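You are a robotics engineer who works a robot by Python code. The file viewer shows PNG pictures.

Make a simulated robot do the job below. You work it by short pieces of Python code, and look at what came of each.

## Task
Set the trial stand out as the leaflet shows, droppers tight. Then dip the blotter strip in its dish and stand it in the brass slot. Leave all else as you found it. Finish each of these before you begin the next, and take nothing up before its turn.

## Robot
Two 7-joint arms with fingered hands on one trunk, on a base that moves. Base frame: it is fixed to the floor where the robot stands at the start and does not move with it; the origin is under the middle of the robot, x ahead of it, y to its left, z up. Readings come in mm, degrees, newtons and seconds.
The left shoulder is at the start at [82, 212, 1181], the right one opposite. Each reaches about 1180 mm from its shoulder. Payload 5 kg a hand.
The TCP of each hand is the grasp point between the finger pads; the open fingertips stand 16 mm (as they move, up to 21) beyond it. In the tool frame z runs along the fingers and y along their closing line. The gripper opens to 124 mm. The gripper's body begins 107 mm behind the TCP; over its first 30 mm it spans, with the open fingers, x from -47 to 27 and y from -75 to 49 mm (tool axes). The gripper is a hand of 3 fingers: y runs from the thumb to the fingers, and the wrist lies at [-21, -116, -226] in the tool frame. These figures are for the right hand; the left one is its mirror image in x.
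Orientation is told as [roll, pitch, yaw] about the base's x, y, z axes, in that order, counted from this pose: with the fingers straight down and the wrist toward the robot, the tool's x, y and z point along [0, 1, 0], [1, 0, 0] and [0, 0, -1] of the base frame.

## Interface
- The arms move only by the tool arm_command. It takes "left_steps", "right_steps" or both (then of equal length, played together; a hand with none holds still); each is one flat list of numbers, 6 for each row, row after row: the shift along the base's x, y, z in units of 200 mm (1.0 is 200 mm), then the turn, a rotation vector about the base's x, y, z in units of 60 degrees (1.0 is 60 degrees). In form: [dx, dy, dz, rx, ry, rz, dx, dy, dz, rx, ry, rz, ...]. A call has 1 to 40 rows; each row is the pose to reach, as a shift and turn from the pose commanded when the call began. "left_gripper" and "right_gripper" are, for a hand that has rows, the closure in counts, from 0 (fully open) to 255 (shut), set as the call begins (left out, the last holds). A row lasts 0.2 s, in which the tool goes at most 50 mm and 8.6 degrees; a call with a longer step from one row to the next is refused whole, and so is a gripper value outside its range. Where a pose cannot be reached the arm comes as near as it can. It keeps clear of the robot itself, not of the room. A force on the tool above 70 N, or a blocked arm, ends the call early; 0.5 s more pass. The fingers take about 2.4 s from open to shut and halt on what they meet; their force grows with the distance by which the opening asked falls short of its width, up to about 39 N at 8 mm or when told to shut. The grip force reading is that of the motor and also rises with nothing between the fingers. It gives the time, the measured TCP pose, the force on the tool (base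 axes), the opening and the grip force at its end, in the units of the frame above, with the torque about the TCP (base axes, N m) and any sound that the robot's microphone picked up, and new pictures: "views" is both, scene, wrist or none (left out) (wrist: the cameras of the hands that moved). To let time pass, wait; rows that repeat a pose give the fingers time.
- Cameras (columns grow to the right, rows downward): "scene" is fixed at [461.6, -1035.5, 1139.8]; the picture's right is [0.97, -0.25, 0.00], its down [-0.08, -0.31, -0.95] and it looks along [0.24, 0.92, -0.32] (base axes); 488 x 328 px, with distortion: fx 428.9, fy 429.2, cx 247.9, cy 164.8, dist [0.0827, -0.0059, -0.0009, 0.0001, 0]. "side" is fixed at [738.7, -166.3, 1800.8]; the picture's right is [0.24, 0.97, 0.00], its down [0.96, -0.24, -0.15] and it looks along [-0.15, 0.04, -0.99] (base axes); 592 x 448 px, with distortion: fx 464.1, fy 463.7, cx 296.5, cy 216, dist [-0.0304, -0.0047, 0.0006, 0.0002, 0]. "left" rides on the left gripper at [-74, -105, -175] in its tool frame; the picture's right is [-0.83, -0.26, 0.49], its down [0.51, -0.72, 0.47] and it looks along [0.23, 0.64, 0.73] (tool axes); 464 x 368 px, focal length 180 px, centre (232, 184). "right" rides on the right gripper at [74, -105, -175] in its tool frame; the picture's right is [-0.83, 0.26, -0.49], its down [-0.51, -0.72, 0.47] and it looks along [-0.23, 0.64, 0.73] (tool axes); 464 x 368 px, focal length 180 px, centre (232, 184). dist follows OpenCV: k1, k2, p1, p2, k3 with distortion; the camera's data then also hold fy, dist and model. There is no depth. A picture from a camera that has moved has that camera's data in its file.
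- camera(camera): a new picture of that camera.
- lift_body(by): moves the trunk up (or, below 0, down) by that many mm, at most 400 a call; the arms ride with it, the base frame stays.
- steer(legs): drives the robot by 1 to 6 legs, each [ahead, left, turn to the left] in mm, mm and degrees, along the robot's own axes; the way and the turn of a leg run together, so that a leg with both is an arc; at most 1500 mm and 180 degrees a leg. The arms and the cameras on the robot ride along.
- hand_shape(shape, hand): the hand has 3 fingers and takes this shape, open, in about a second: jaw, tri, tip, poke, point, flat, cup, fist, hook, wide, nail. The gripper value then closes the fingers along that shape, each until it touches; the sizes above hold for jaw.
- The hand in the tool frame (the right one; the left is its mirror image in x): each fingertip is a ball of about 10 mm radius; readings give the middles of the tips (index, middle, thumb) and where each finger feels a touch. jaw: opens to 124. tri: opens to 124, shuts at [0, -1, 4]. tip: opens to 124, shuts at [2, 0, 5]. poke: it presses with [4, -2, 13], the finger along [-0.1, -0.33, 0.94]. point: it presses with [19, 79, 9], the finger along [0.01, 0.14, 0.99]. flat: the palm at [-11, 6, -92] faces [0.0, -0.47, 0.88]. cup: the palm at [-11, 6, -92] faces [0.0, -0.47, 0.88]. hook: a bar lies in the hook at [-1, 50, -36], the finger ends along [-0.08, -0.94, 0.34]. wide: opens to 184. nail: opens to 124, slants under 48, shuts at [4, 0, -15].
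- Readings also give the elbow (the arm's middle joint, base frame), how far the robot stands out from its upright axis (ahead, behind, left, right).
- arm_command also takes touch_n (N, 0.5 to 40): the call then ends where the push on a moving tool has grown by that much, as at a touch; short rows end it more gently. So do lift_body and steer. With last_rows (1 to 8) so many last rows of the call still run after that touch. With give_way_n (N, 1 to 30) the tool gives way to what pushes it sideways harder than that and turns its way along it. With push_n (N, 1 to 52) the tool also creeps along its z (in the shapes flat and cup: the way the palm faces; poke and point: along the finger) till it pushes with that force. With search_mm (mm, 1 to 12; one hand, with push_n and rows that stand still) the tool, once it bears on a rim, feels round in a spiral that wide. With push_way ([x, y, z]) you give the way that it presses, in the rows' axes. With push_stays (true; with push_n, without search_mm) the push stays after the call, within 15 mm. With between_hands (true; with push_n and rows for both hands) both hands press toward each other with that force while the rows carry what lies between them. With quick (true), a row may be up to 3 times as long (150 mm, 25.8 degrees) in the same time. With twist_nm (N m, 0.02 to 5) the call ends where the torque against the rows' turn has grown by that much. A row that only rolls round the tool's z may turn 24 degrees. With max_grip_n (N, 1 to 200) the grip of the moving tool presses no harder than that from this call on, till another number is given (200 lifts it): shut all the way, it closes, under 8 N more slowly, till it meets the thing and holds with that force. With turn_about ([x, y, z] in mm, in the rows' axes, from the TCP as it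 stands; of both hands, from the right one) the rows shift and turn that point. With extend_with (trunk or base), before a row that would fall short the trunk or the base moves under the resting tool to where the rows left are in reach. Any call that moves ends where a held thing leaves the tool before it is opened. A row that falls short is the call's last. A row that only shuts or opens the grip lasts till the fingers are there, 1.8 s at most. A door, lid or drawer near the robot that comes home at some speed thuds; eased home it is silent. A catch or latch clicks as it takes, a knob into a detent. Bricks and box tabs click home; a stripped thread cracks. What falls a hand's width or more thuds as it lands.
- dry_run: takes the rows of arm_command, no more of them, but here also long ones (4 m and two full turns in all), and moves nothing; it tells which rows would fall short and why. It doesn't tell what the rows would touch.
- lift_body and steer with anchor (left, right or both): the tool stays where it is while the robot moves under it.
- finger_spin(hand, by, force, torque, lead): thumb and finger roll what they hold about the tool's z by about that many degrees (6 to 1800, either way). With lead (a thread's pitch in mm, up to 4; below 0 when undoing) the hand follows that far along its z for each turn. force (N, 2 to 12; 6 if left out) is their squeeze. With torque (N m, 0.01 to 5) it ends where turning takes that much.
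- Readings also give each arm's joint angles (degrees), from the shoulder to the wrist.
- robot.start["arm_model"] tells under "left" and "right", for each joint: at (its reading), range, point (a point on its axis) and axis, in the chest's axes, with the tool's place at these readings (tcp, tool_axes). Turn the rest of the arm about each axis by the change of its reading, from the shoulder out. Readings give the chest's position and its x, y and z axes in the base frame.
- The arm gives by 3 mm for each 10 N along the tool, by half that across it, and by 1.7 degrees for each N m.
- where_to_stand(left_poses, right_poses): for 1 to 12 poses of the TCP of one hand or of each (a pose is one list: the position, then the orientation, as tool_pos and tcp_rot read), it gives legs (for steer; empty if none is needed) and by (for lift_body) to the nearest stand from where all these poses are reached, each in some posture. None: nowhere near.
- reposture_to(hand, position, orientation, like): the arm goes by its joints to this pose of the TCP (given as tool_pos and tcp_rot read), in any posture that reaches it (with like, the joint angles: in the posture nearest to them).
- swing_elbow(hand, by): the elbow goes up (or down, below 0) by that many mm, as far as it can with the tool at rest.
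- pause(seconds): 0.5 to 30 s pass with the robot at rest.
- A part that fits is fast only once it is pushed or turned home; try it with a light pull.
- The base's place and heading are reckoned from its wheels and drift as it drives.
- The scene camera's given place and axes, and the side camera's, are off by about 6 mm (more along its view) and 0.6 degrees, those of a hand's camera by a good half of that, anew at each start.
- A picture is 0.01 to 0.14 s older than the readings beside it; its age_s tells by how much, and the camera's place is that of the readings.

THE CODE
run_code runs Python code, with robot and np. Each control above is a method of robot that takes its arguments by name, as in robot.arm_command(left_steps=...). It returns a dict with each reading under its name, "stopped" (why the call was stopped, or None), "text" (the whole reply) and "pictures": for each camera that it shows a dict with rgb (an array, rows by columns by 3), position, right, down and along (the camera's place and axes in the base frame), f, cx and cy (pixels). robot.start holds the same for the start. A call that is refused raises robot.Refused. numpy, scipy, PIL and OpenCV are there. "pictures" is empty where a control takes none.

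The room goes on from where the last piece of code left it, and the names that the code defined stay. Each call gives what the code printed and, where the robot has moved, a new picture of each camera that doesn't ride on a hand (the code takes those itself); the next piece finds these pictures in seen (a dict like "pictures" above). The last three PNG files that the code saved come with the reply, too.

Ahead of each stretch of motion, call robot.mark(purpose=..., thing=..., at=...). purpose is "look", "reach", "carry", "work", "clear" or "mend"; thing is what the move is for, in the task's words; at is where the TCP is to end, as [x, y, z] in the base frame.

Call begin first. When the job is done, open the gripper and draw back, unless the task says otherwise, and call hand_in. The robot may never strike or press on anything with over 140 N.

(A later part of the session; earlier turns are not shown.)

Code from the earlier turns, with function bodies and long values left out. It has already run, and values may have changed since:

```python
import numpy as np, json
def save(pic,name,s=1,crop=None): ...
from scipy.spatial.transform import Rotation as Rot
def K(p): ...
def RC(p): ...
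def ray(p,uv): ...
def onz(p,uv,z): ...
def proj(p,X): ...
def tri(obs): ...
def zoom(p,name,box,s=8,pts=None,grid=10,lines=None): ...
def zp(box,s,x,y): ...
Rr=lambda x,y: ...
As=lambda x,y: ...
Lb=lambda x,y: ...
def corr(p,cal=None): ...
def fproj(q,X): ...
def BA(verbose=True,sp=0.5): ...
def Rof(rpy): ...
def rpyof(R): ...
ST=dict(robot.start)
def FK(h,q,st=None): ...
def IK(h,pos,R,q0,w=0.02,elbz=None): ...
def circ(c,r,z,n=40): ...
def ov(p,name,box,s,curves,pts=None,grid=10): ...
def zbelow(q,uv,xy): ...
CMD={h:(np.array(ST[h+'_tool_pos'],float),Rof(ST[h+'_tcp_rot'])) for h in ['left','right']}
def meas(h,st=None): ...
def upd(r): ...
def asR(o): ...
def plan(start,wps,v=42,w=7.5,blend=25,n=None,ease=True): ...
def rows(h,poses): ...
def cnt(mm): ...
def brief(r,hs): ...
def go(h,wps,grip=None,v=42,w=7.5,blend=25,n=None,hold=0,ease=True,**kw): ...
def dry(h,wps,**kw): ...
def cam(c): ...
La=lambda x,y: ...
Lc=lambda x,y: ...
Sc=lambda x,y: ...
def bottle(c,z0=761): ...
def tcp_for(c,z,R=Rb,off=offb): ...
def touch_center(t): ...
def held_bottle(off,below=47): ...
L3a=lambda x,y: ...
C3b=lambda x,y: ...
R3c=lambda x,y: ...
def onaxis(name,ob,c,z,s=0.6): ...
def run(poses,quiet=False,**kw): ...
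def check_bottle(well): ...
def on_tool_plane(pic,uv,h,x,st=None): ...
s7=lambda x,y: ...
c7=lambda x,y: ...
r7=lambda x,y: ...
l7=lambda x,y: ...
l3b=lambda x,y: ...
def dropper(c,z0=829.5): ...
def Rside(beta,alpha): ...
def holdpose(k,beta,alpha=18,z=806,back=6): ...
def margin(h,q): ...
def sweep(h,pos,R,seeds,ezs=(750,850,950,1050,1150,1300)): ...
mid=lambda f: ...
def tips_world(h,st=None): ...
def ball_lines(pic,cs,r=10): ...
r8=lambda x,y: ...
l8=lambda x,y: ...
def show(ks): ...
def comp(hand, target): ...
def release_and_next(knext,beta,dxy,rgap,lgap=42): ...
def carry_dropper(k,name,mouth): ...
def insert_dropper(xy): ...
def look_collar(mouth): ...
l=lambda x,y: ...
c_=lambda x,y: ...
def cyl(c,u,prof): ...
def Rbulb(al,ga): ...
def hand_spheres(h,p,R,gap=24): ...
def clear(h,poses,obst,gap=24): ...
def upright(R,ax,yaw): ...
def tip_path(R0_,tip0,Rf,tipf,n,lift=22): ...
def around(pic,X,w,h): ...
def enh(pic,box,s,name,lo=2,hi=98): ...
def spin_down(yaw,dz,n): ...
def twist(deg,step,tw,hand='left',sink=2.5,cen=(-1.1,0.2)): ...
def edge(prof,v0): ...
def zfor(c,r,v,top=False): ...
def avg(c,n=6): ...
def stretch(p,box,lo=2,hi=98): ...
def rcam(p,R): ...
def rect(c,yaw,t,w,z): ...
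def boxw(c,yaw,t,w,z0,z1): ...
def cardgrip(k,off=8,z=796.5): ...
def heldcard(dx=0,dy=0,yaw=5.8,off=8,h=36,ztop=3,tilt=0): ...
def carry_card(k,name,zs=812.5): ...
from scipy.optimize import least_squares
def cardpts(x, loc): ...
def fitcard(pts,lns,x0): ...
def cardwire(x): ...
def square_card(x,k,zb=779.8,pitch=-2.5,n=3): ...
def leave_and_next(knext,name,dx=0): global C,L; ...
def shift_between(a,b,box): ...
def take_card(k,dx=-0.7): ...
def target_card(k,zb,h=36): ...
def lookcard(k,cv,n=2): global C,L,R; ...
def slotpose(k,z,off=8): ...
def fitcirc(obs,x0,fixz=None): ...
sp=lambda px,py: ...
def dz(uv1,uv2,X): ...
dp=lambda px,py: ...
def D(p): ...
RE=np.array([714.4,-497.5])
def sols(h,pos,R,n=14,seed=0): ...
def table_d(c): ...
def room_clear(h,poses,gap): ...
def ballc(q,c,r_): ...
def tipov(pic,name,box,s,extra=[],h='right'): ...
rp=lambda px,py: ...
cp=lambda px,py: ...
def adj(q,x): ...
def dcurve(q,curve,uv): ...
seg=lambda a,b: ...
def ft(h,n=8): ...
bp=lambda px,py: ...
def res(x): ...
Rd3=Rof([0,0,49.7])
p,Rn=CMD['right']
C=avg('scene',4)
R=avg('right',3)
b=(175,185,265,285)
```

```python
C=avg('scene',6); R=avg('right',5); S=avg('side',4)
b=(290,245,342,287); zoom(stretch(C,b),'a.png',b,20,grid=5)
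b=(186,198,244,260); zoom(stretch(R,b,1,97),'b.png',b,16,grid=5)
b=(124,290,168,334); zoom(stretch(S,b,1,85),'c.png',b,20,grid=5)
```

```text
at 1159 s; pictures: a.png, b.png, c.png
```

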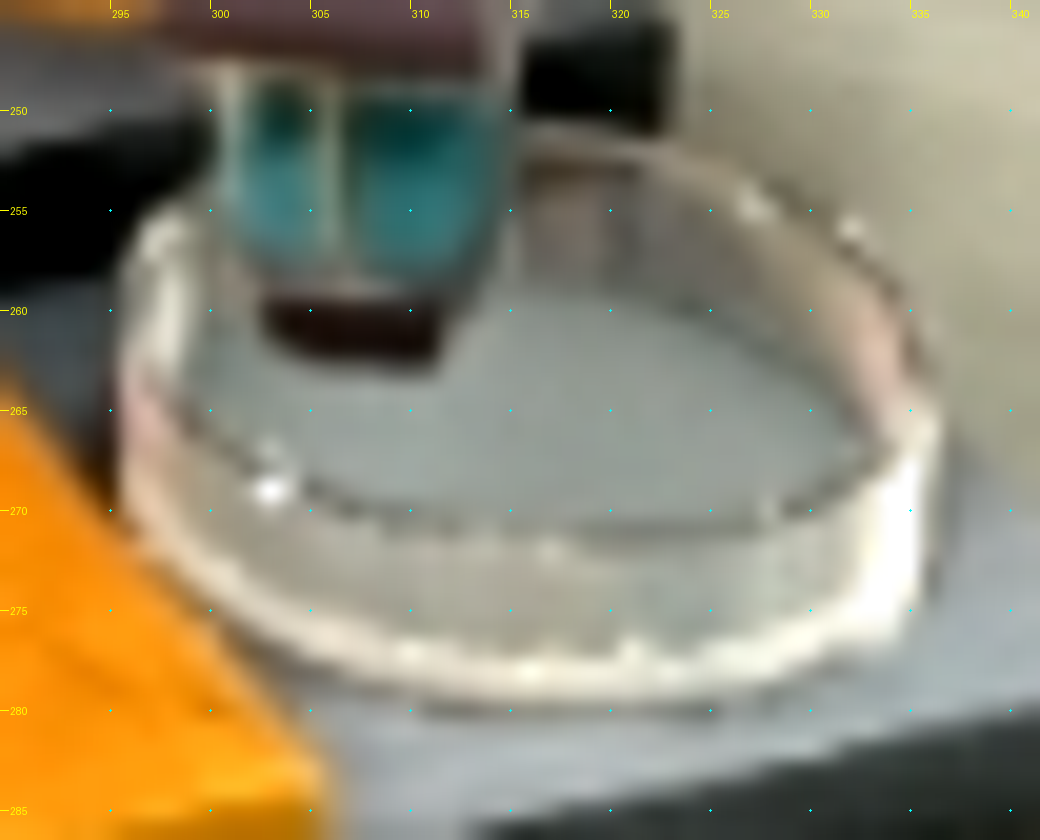

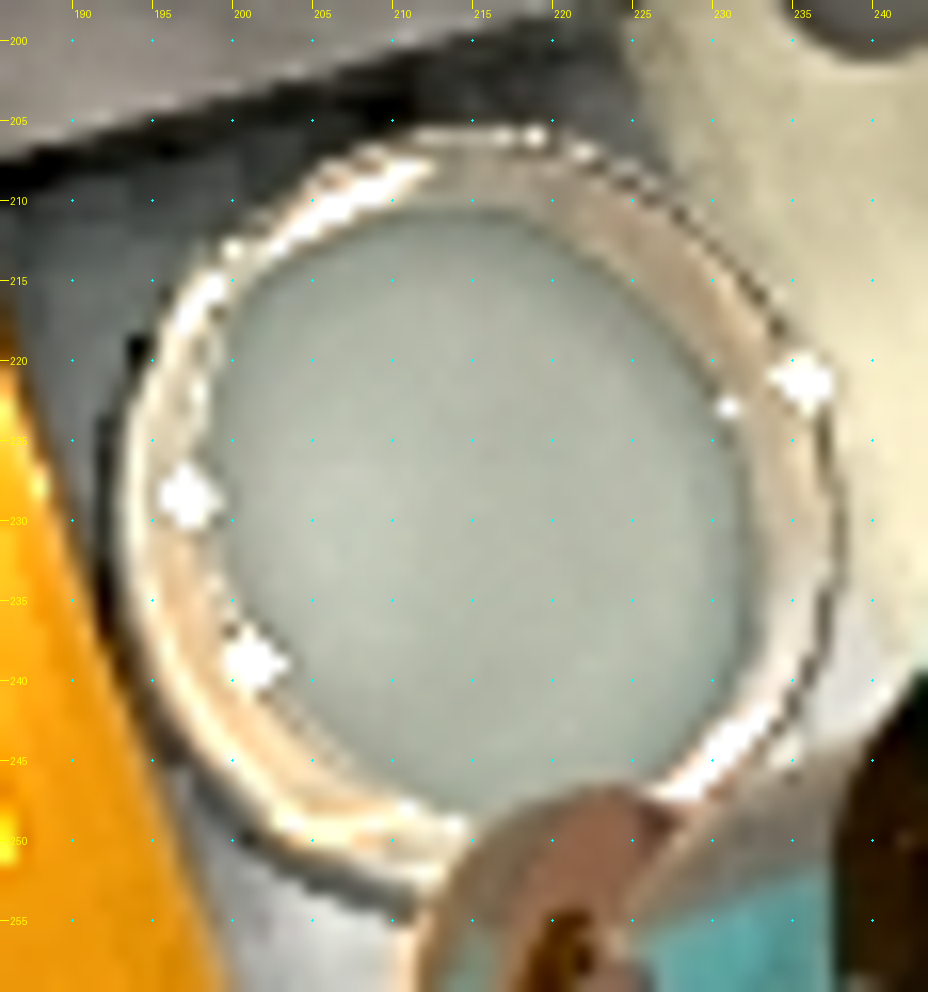

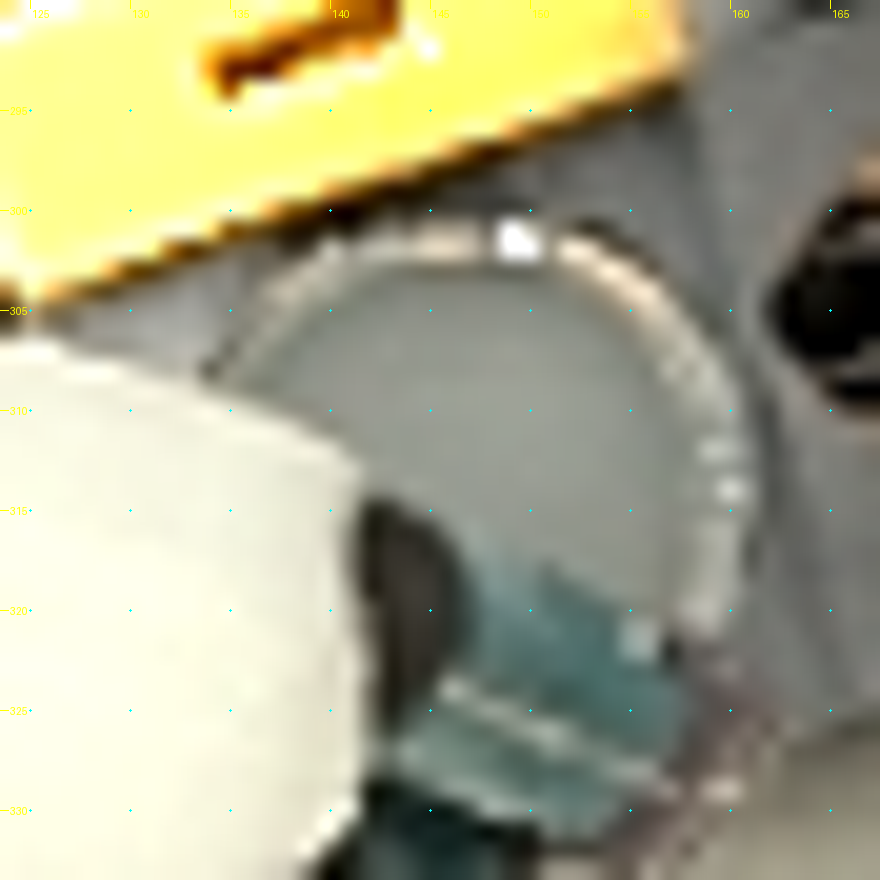

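```python
cC=corr(C); cR0=corr(R); cS=corr(S)
ap=lambda px,py:np.array((290+px/20-.5,245+py/20-.5)); bp=lambda px,py:np.array((186+px/16-.5,198+py/16-.5)); op=lambda px,py:np.array((175+px/10-.5,185+py/10-.5)); sp=lambda px,py:np.array((124+px/20-.5,290+py/20-.5))
def tcirc(x,r,h):
    Rm=Rot.from_euler('xy',x[3:5],degrees=True).as_matrix(); return x[:3]+circ((0,0),r,h,720)@Rm.T
def res(x):
    q=adj(cR0,x[:6]); d=x[6:11]; rr=x[11]; o=[]
    o+=list(proj(q,[675.3,-461.4,777.3])[0]-op(73,243))+list(proj(q,[682.2,-538.3,777.4])[0]-op(293,855))+list(proj(q,[745.6,-455.9,783.5])[0]-op(522,122))
    o+=[dcurve(q,seg([670,-461.4,783.3],[750,-455,783.3]),op(*a)) for a in [(95,232)]]
    o+=[dcurve(q,circ(RE,32.1,770.5,720),bp(*a)) for a in [(95,480),(128,345),(100,610),(200,810),(300,885),(400,925)]]
    o+=[dcurve(q,tcirc(d,rr,0),bp(*a)) for a in [(425,135),(500,135),(582,152),(680,212),(765,297),(826,440),(840,530),(826,630),(790,710),(200,390),(190,495),(228,628),(300,725),(350,775),(220,312)]]
    o+=[dcurve(cC,tcirc(d,rr,0),ap(*a)) for a in [(540,130),(620,140),(700,163),(770,192),(850,235),(895,290),(870,470),(800,512),(700,532),(600,533),(450,528),(350,510),(230,455),(180,420),(160,225)]]
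    o+=[dcurve(cS,tcirc(d,rr,0),sp(*a)) for a in [(285,290),(380,248),(515,245),(600,280),(680,370),(715,450)]]
    return np.r_[o,x[:3]/2,x[3:6]/0.6]
s=least_squares(res,np.r_[np.zeros(6),715,-496,784,0,0,30]); print(s.x.round(2)); print(s.fun.round(1))
J=s.jac; print(np.sqrt(np.diag(np.linalg.inv(J.T@J))).round(2)*0.4)
```

```text
[  -0.23    0.25   -1.07   -0.09   -0.07    0.13  715.78 -495.89  783.95
   -0.07    0.11   30.05]
[-0.1  0.9 -0.7 -0.6  0.4  0.4  0.2  0.1  0.6  0.2  0.4  0.1  0.2  0.2
 -0.   0.1 -0.2  0.  -0.1  0.1  0.1 -0.  -0.5 -0.   0.1 -0.3 -0.  -0.4
 -0.   0.1 -0.  -0.1  0.1 -0.2  0.1  0.2 -0.1 -0.5 -0.1  0.3  0.4  0.6
  0.3  0.2  0.   0.1  0.2  0.   0.2 -0.1  0.1 -0.5 -0.1 -0.1  0.2]
[0.616 0.632 0.656 0.148 0.148 0.196 0.272 0.28  0.3   0.564 0.64  0.188]
at 1159 s; pictures: none, as the robot has not moved
```

```python
SE=np.array([561.2,-126.0]); sd=np.array([np.cos(np.radians(11.9)),np.sin(np.radians(11.9))])
def stripw(z=785.8,e=None,yaw=11.9):
    e=SE if e is None else e; d=np.array([np.cos(np.radians(yaw)),np.sin(np.radians(yaw))]); return rect(e+d*42.5,yaw,85,12,z)
L=avg('left',3)
cvs=[stripw(),rect((617.6,-114),12,60,39.5,785),rect((617.6,-114),12,60,39.5,760)]
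ov(S,'a.png',(275,185,330,255),14,cvs+[seg([505,-60,760],[550,-260,760])],grid=5)
ov(C,'b.png',(168,165,232,205),16,cvs+[seg([505,-60,760],[550,-260,760])],grid=5)
print(proj(corr(L),np.r_[SE,786])); ov(L,'c.png',around(L,np.r_[SE+sd*20,780],100,100),9,cvs,grid=10)
```

```text
[[564.29032181 186.30527737]]
at 1164 s; pictures: a.png, b.png, c.png
```

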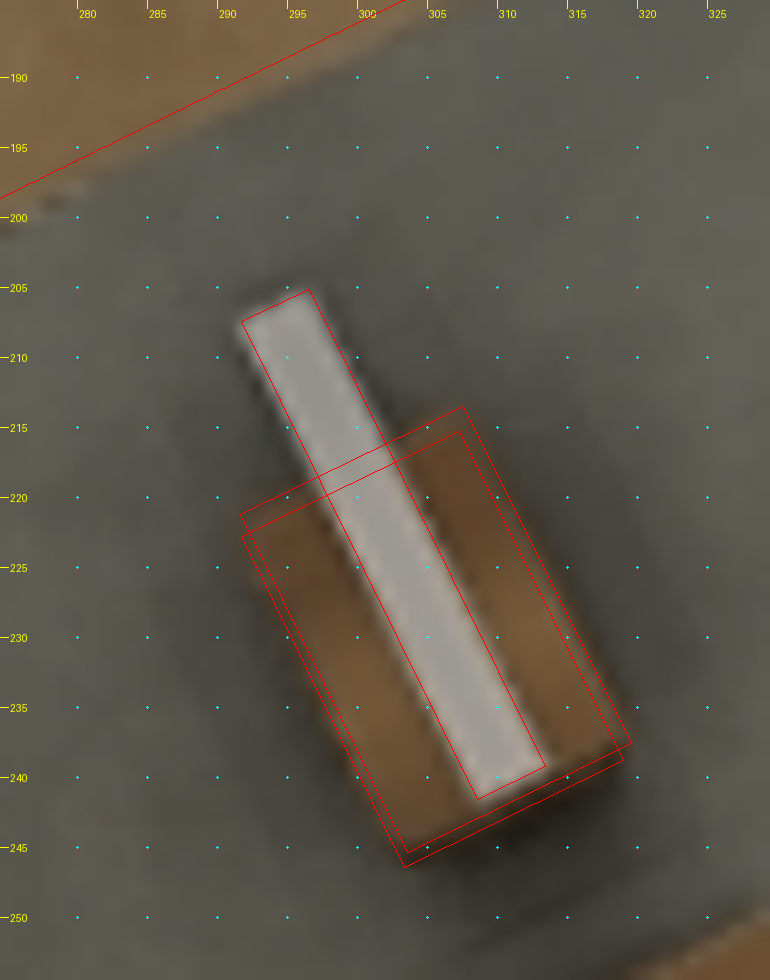

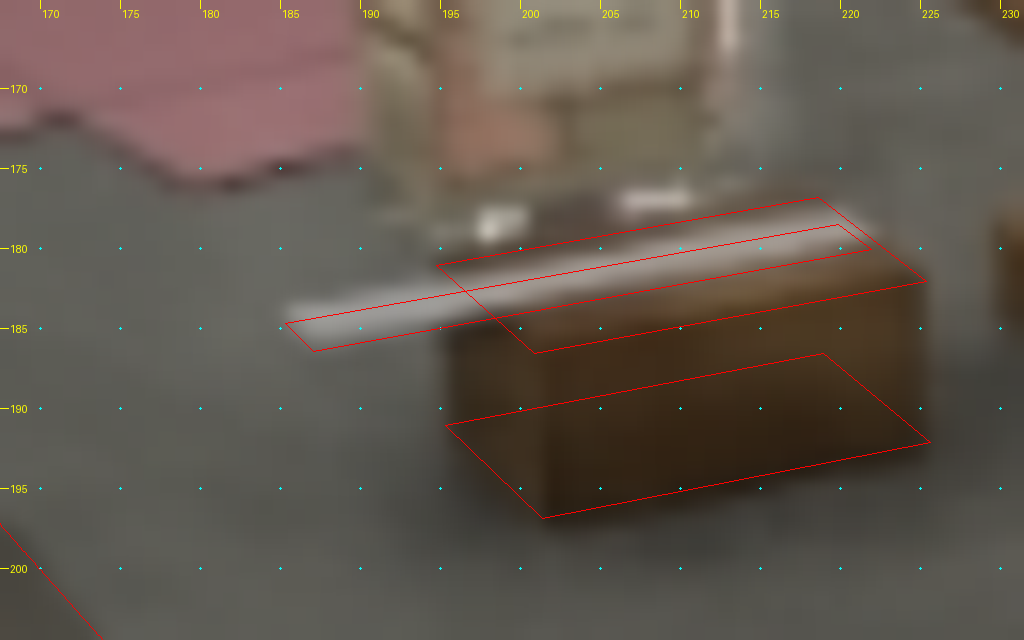

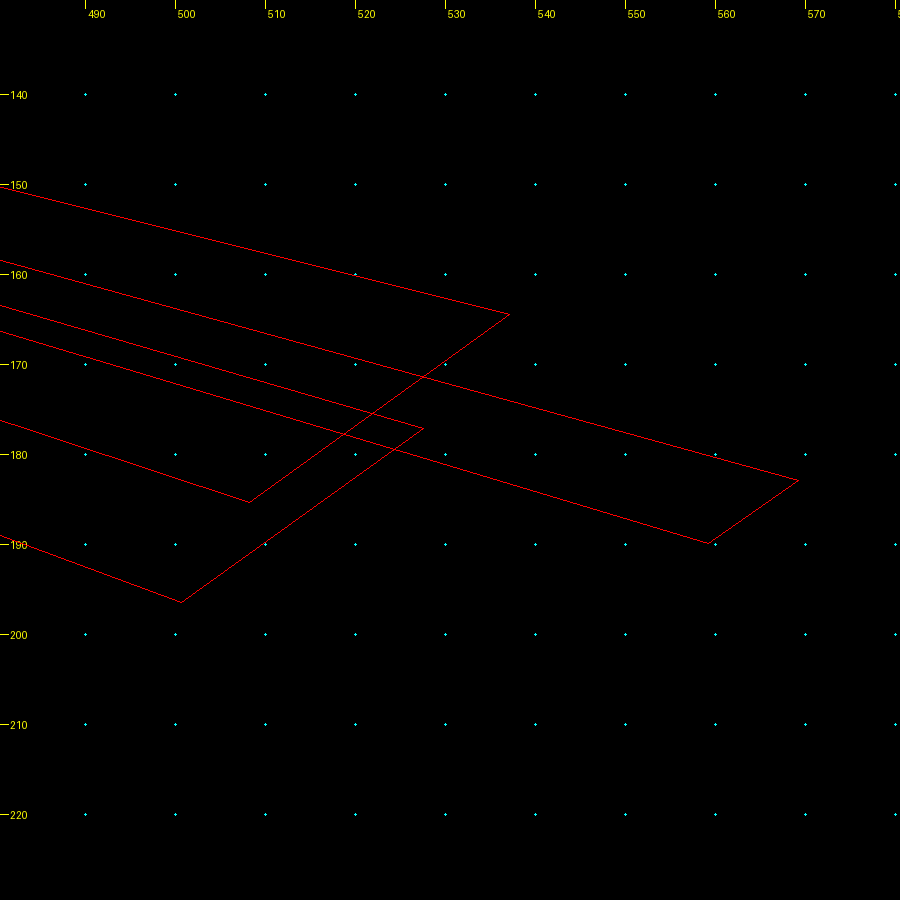

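```python
E0=np.array([526.,-130]); 
Rst=Rof([0,-63,11.9])
def strip_tcp(s,zt): return np.r_[SE+sd*s,zt]-Rst@np.array([1.0,-17.5,3.5])
pre=strip_tcp(-18,785); low=strip_tcp(-16,773.5); fin=strip_tcp(8,773.5); print(pre,low,fin)
p,Rn=CMD['right']; cand={}
for nm,wl in [('a',[(p+[-8,-12,30],Rn),([640,-520,880],Rof([0,-5,42])),([570,-380,880],Rof([0,-30,28])),([545,-190,835],Rof([0,-58,14])),(pre+[-4,-1,12],Rst),(pre,Rst)]),
              ('b',[(p+[-8,-12,30],Rn),([640,-520,880],Rof([0,-15,40])),([580,-400,870],Rof([10,-55,15])),([545,-190,835],Rof([0,-63,12])),(pre+[-4,-1,12],Rst),(pre,Rst)])]:
    pr=plan(CMD['right'],wl,v=40,w=7); cand[nm]=pr
    d=robot.dry_run(right_steps=rows('right',pr+[(low,Rst),(fin,Rst)])); print(nm,len(pr),d['text'].split('\n')[0]); print(room_clear('right',pr,40))
```

```text
[ 548.51563104 -129.69497881  802.18158092] [ 550.47264901 -129.28257044  790.68158092] [ 573.95686466 -124.33366999  790.68158092]
a 16 every row is in reach
[(37, 69), (44, 88), (55, 98), (58, 101), (57, 99), (69, 97), (82, 96), (90, 92), (88, 82), (84, 70), (90, 59), (107, 48), (130, 37), (109, 24), (87, 13), (81, 3)]
b 20 every row is in reach
[(37, 69), (44, 85), (50, 91), (64, 96), (67, 95), (61, 91), (60, 87), (63, 83), (71, 80), (79, 77), (82, 74), (82, 69), (82, 62), (81, 55), (88, 49), (107, 42), (130, 35), (109, 23), (87, 13), (81, 3)]
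at 1170 s; pictures: scene, side
```

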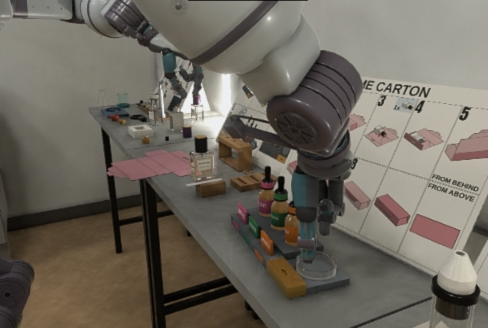

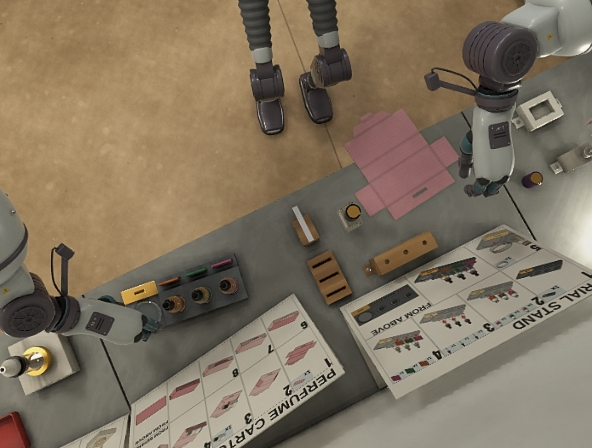

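```python
robot.mark(purpose='reach',thing='blotter strip',at=fin.tolist())
r=run({'right':cand['a']},right_gripper=cnt(14))
R=avg('right',3); C=avg('scene',4); S=avg('side',2)
cvs=[stripw(788),stripw(786)]
tipov(C,'a.png',(150,155,230,205),13,cvs)
tipov(R,'b.png',(170,170,280,270),9,cvs)
tipov(S,'c.png',(265,175,335,255),12,cvs)
```

```text
t 1176.8 stopped: None
  right [548.3, -127.6, 802.6] [-0.6, -62.8, 12.3] F [0.1, -0.3, 0.1] T [0.0, -0.01, -0.01] gap 15.0 gf 0.1 
    tips [[2.5, 16.3, 4.2], [-13.0, -5.3, -55.8], [-0.1, -18.1, 2.3]] q [96.9, 52.1, -132.0, 131.5, -67.1, -94.1, 117.6] el [356.8, -572.5, 1038.5]
  | right joints allow a turn about the tool's z of: [200.0, -260.0]
at 1184 s; pictures: scene, side, a.png, b.png, c.png
```

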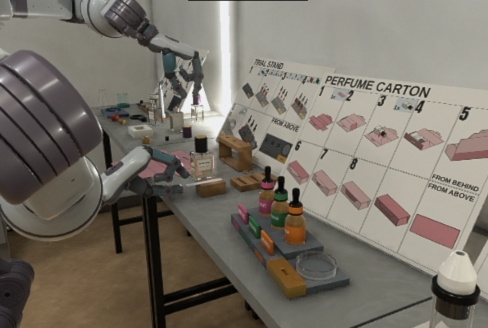

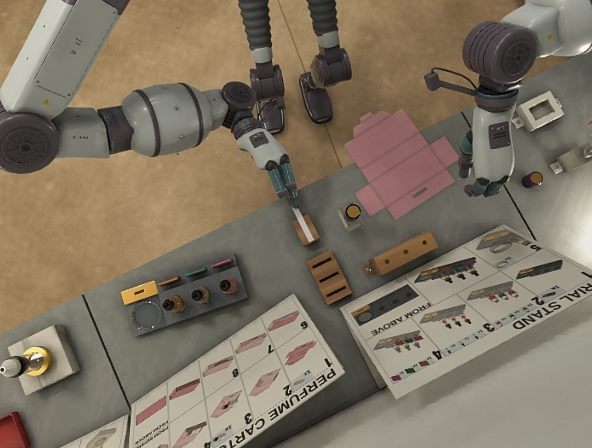

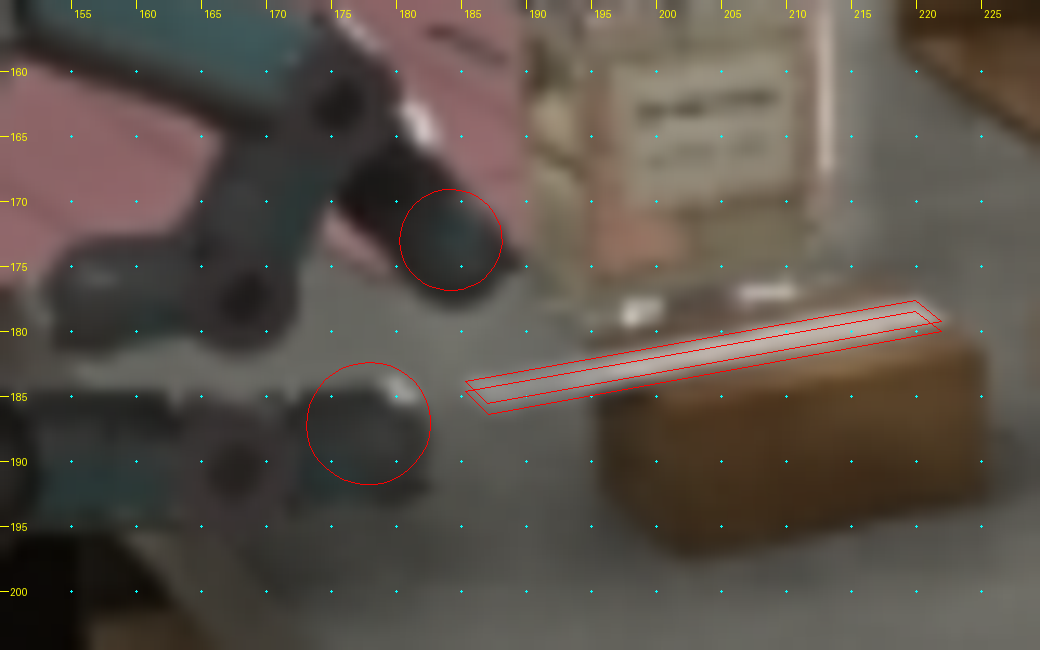

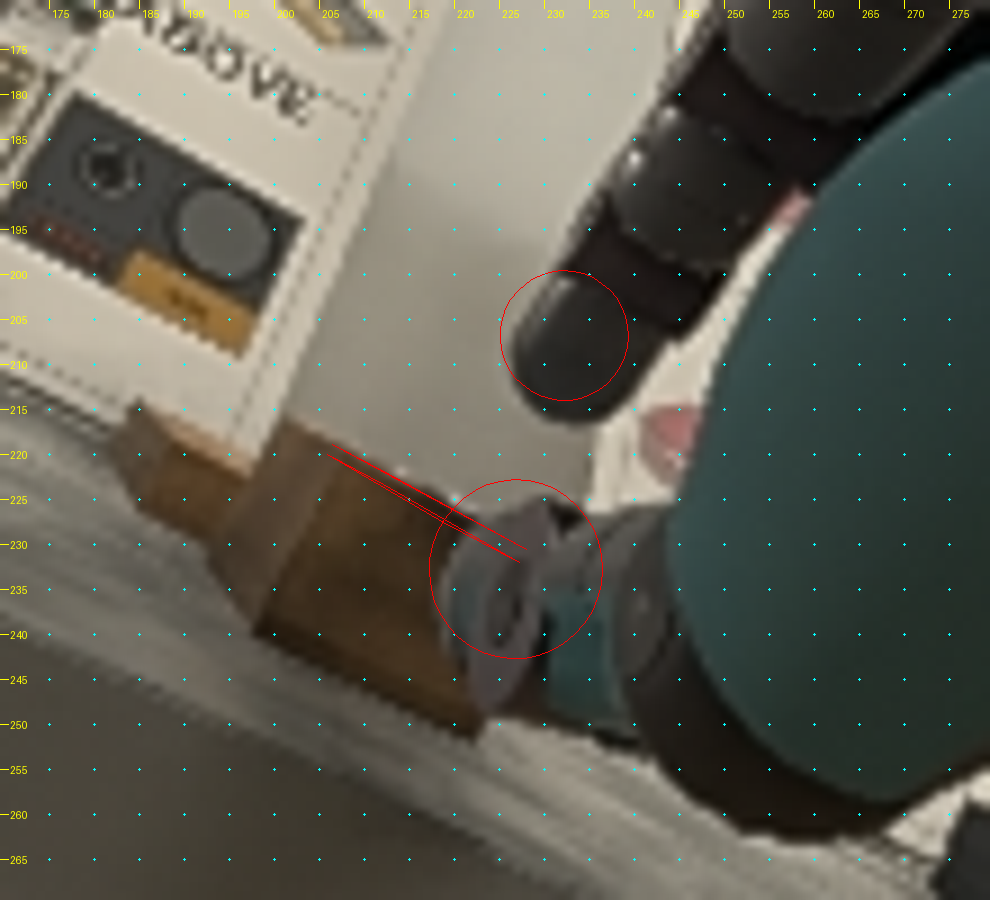

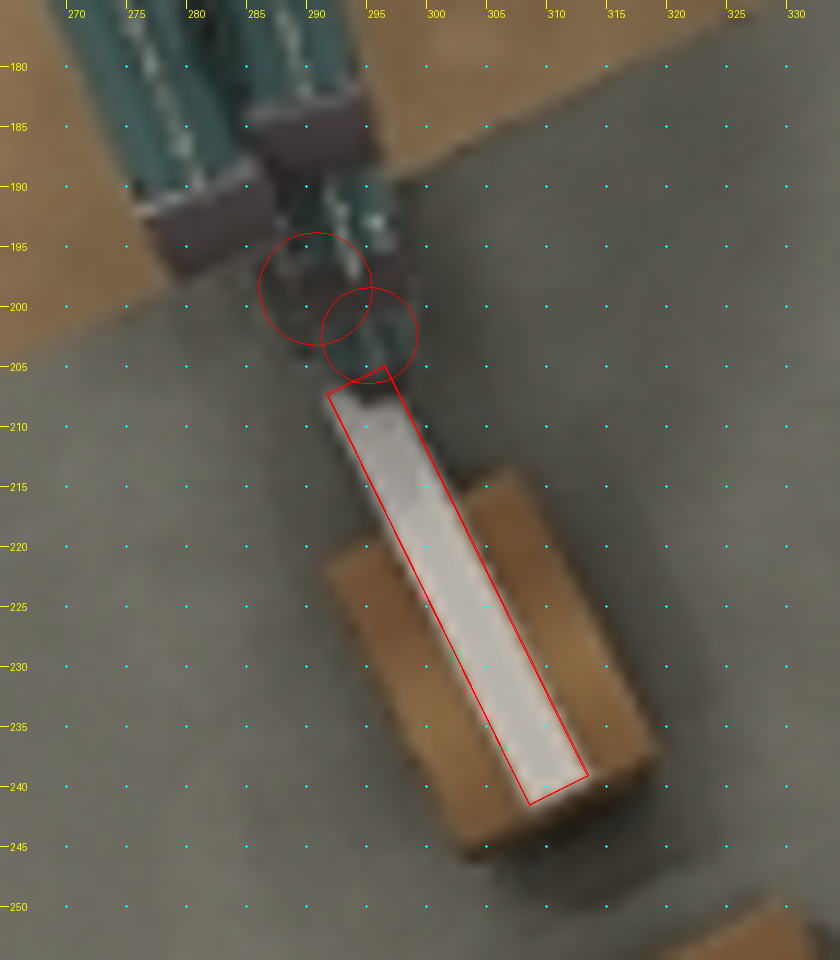

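```python
p=CMD['right'][0]; s3=np.r_[sd,0]; l3=np.array([-sd[1],sd[0],0])
t=p+s3*4-l3*2.0+[0,0,-8.3]
r=run({'right':[(p+(t-p)*f,Rst) for f in (0.35,0.7,1.0)]},touch_n=2.5)
R=avg('right',3); C=avg('scene',5); S=avg('side',2)
b=(158,165,212,205); ov(stretch(C,b,1,93),'a.png',b,19,[],grid=5)
zoom(R,'b.png',(195,190,265,260),14,grid=5)
tipov(S,'c.png',(275,185,320,235),18,cvs)
```

```text
t 1189.4 stopped: None
  right [552.3, -130.5, 794.3] [-0.6, -62.7, 12.4] F [-0.3, 0.7, 0.8] T [0.02, 0.02, -0.01] gap 15.0 gf 0.0 
    tips [[2.5, 16.3, 4.2], [-13.0, -5.3, -55.8], [-0.1, -18.1, 2.3]] q [92.4, 54.1, -126.6, 130.2, -68.5, -90.4, 117.1] el [339.8, -580.7, 1024.1]
  | right joints allow a turn about the tool's z of: [200.0, -260.0]
at 1197 s; pictures: scene, side, a.png, b.png, c.png
```

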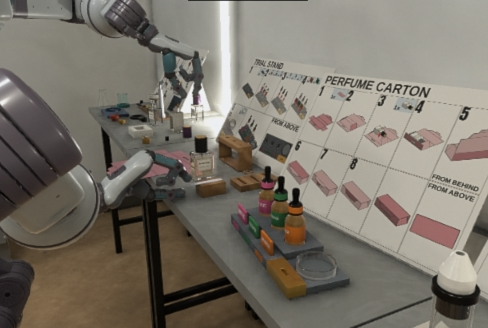

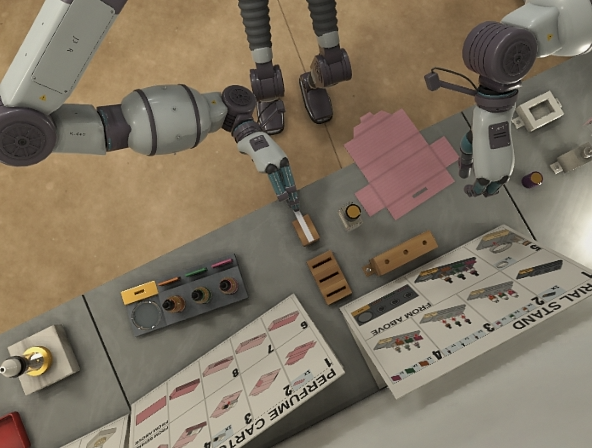

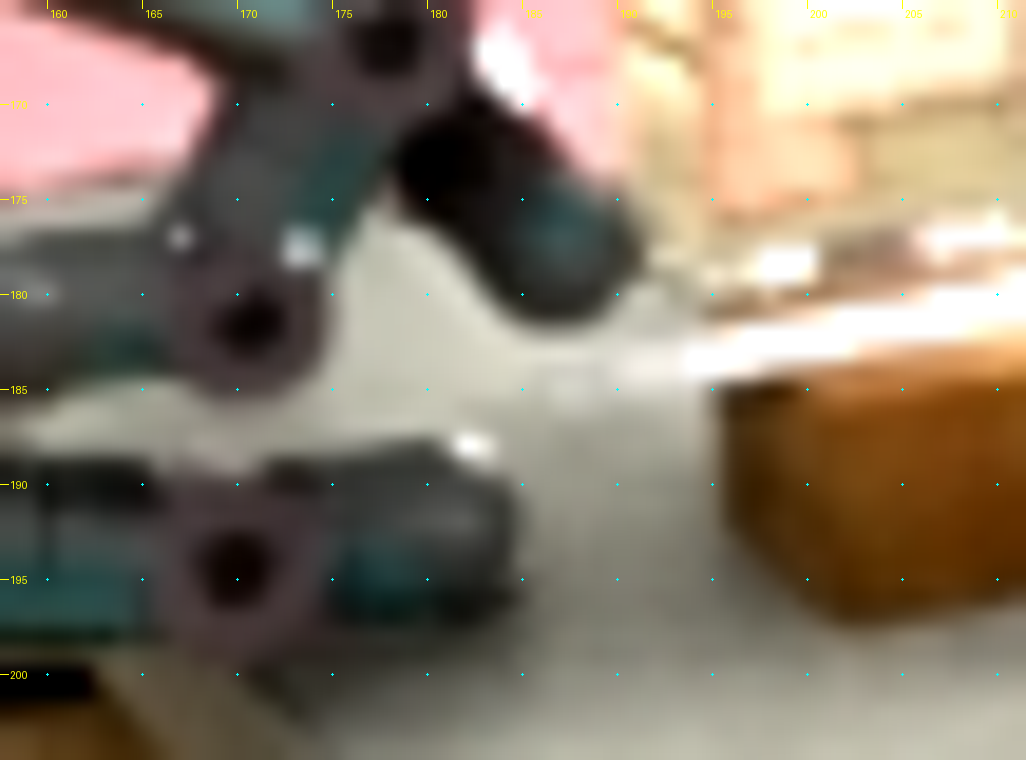

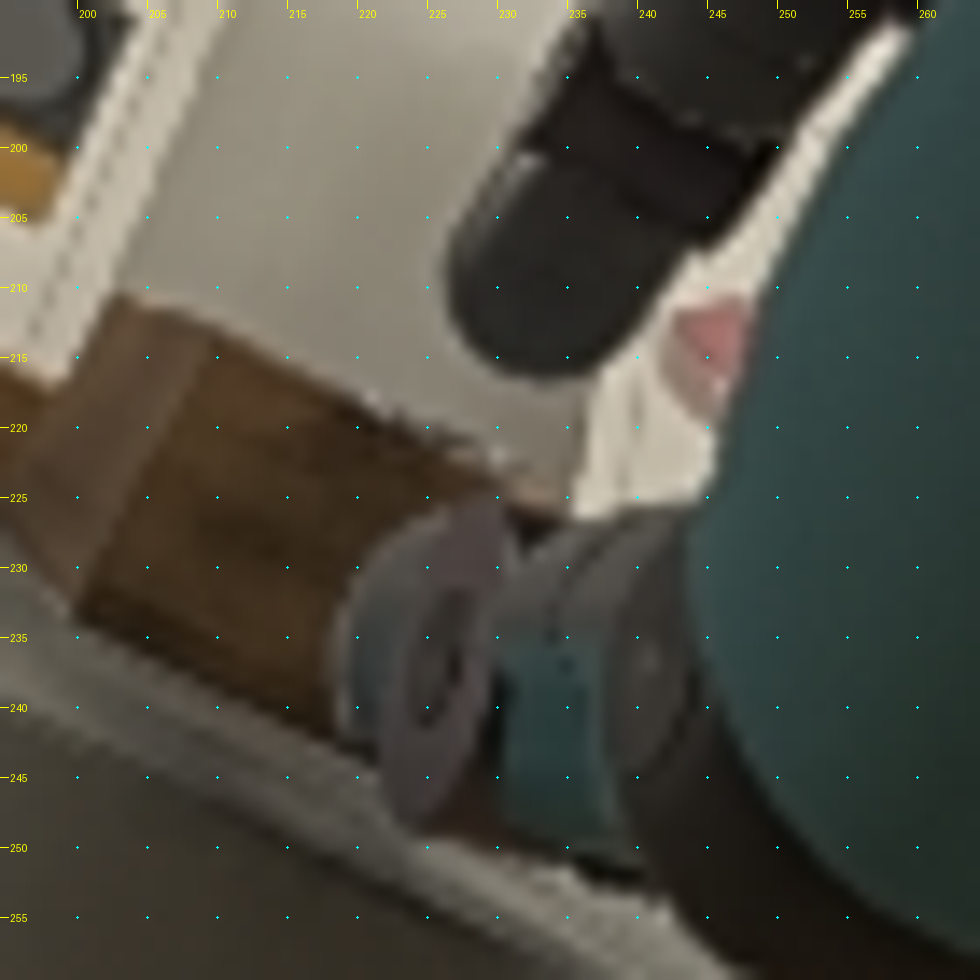

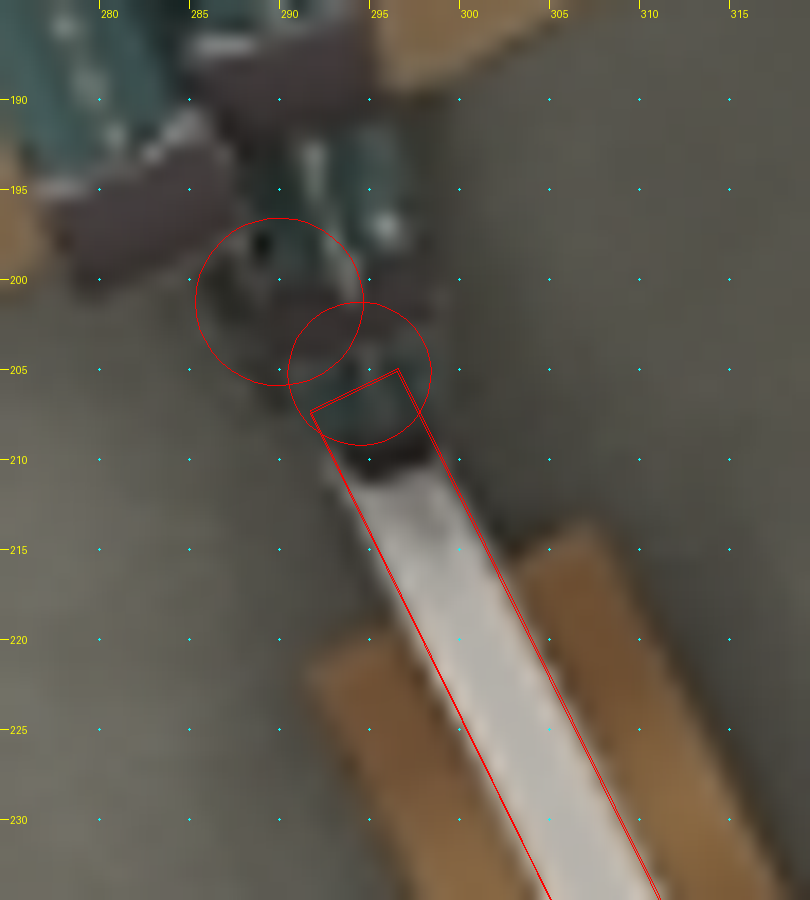

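```python
p=CMD['right'][0]; t=p+s3*22+l3*1.0+[0,0,0.8]
r=run({'right':[(p+(t-p)*f+[0,0,0.8*(1-f)*0.7],Rst) for f in (0.15,0.38,0.62,0.85,1.0)]},touch_n=2.5)
R=avg('right',3); C=avg('scene',5); S=avg('side',2)
b=(168,165,228,205); ov(stretch(C,b,1,97),'a.png',b,17,[],grid=5)
zoom(R,'b.png',(195,190,265,260),14,grid=5)
tipov(S,'c.png',(275,195,325,250),17,cvs)
```

```text
t 1203.3 stopped: None
  right [574.2, -124.8, 793.7] [-0.6, -62.7, 12.4] F [-1.4, 0.4, 0.7] T [0.0, -0.01, 0.03] gap 15.0 gf 0.0 
    tips [[2.5, 16.3, 4.2], [-13.0, -5.3, -55.8], [-0.1, -18.1, 2.3]] q [89.8, 54.4, -120.9, 128.7, -67.3, -86.6, 116.7] el [330.0, -583.9, 1013.3]
  | right joints allow a turn about the tool's z of: [200.0, -260.0]
at 1211 s; pictures: scene, side, a.png, b.png, c.png
```

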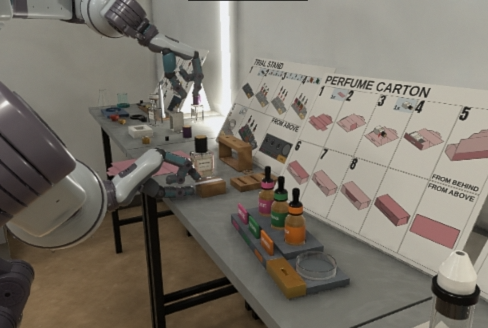

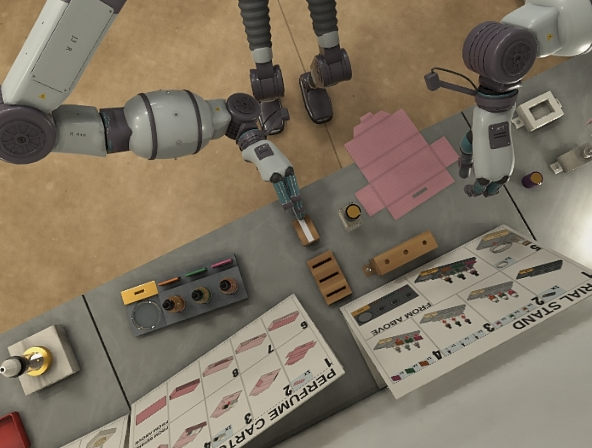

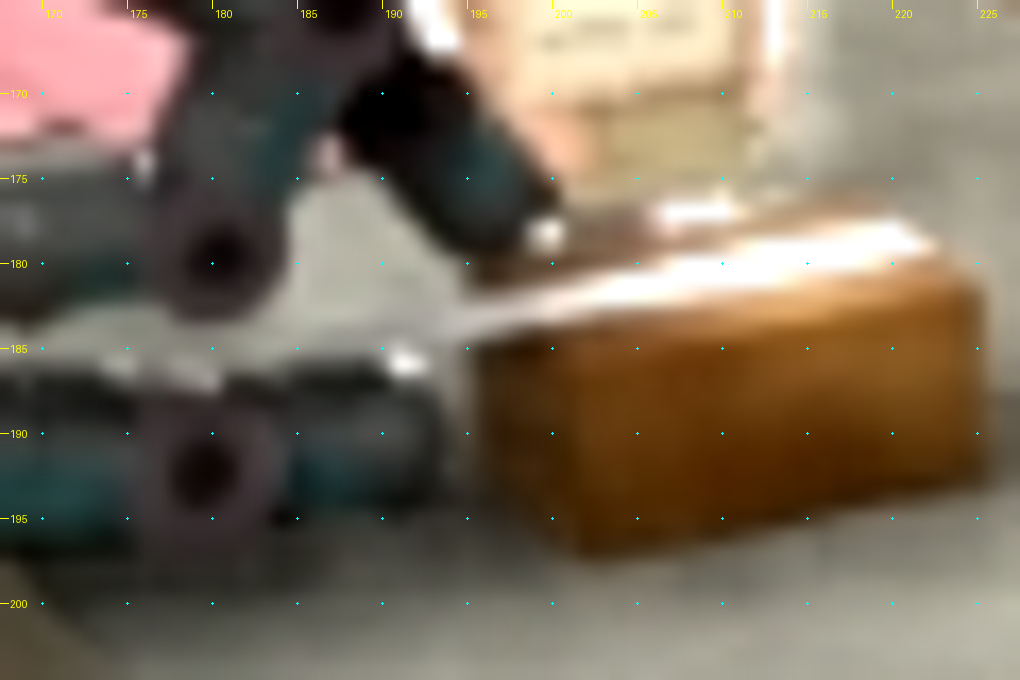

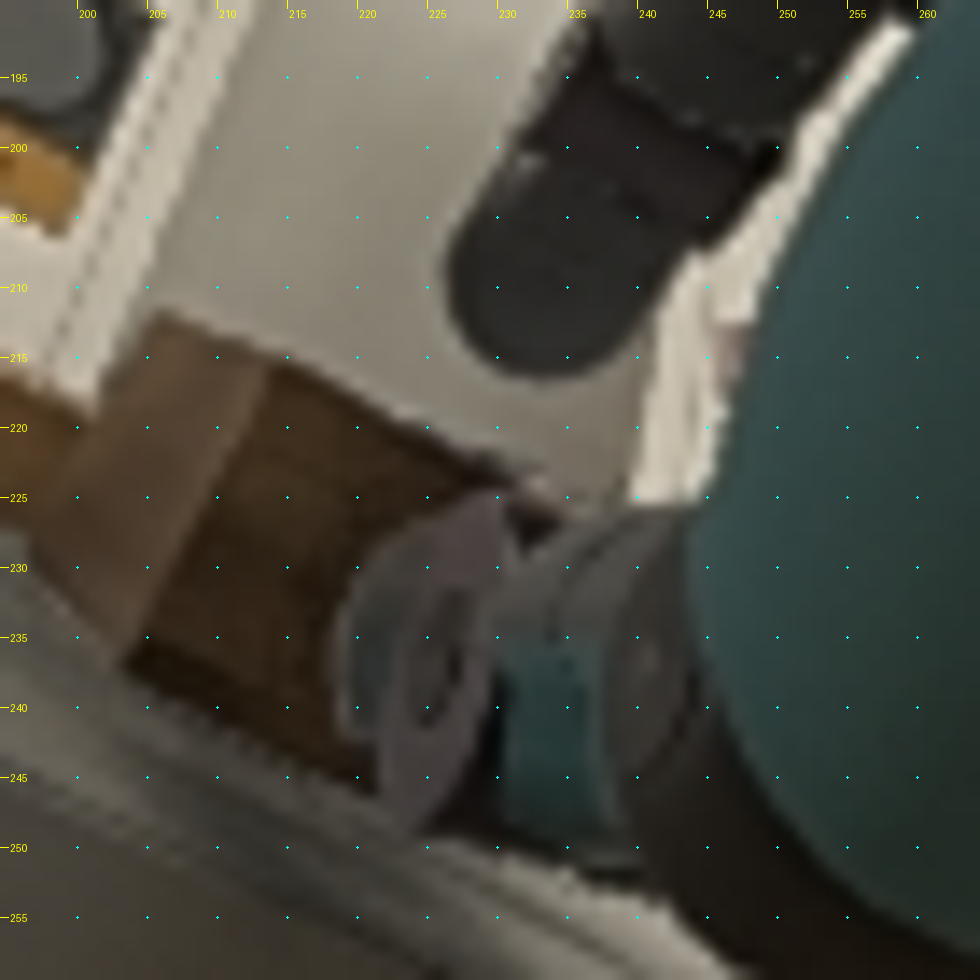

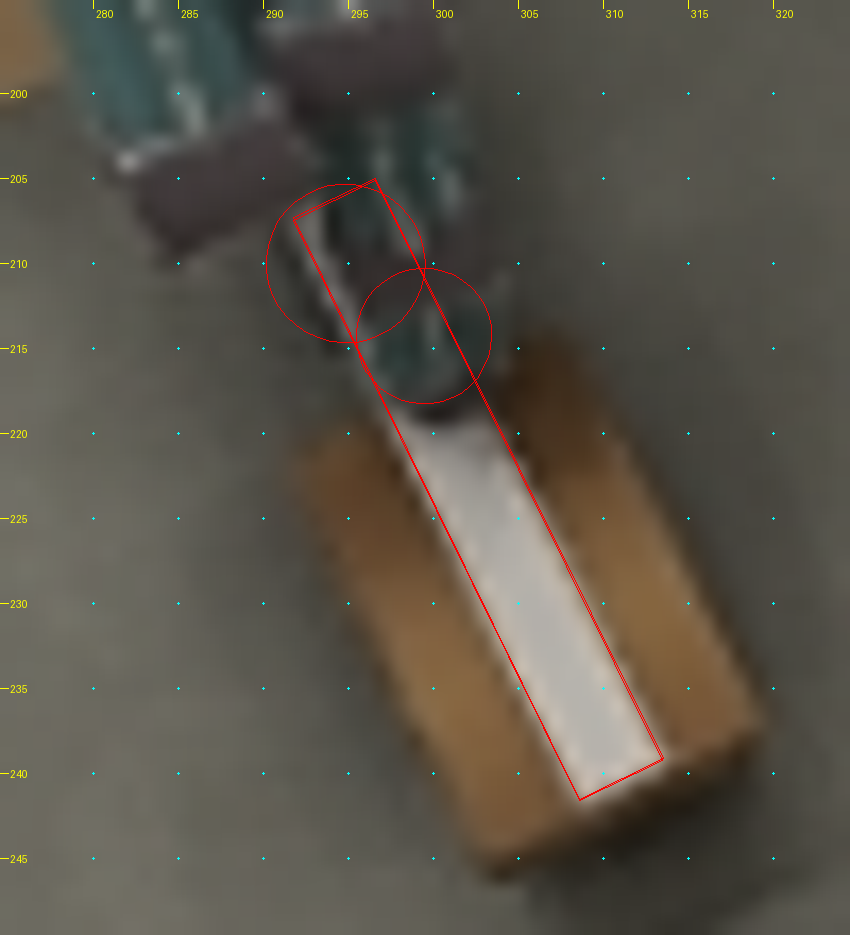

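```python
pr0=avg('right',4); ps0=avg('scene',6); pd0=avg('side',6)
print(ST['right_fingertips'],ST['right_tool_pos'],ST['right_tcp_rot'])
print(tips_world('right'))
c=np.array([590,-122,788.])
tipov(pr0,'a.png',around(pr0,c,140,110),7,[stripw(788)])
tipov(ps0,'b.png',around(ps0,c,100,70),10,[stripw(788)])
tipov(pd0,'c.png',around(pd0,c,100,90),9,[stripw(788)])
```

```text
[[2.5, 16.3, 4.2], [-13.0, -5.3, -55.8], [-0.1, -18.1, 2.3]] [574.2, -124.8, 793.7] [-0.6, -62.7, 12.4]
[array([ 584.64187528, -119.98966491,  806.24623119]), array([ 525.94816104, -148.12034663,  814.64400797]), array([ 568.11386745, -126.26516628,  776.56167224])]
at 1226 s; pictures: a.png, b.png, c.png
```

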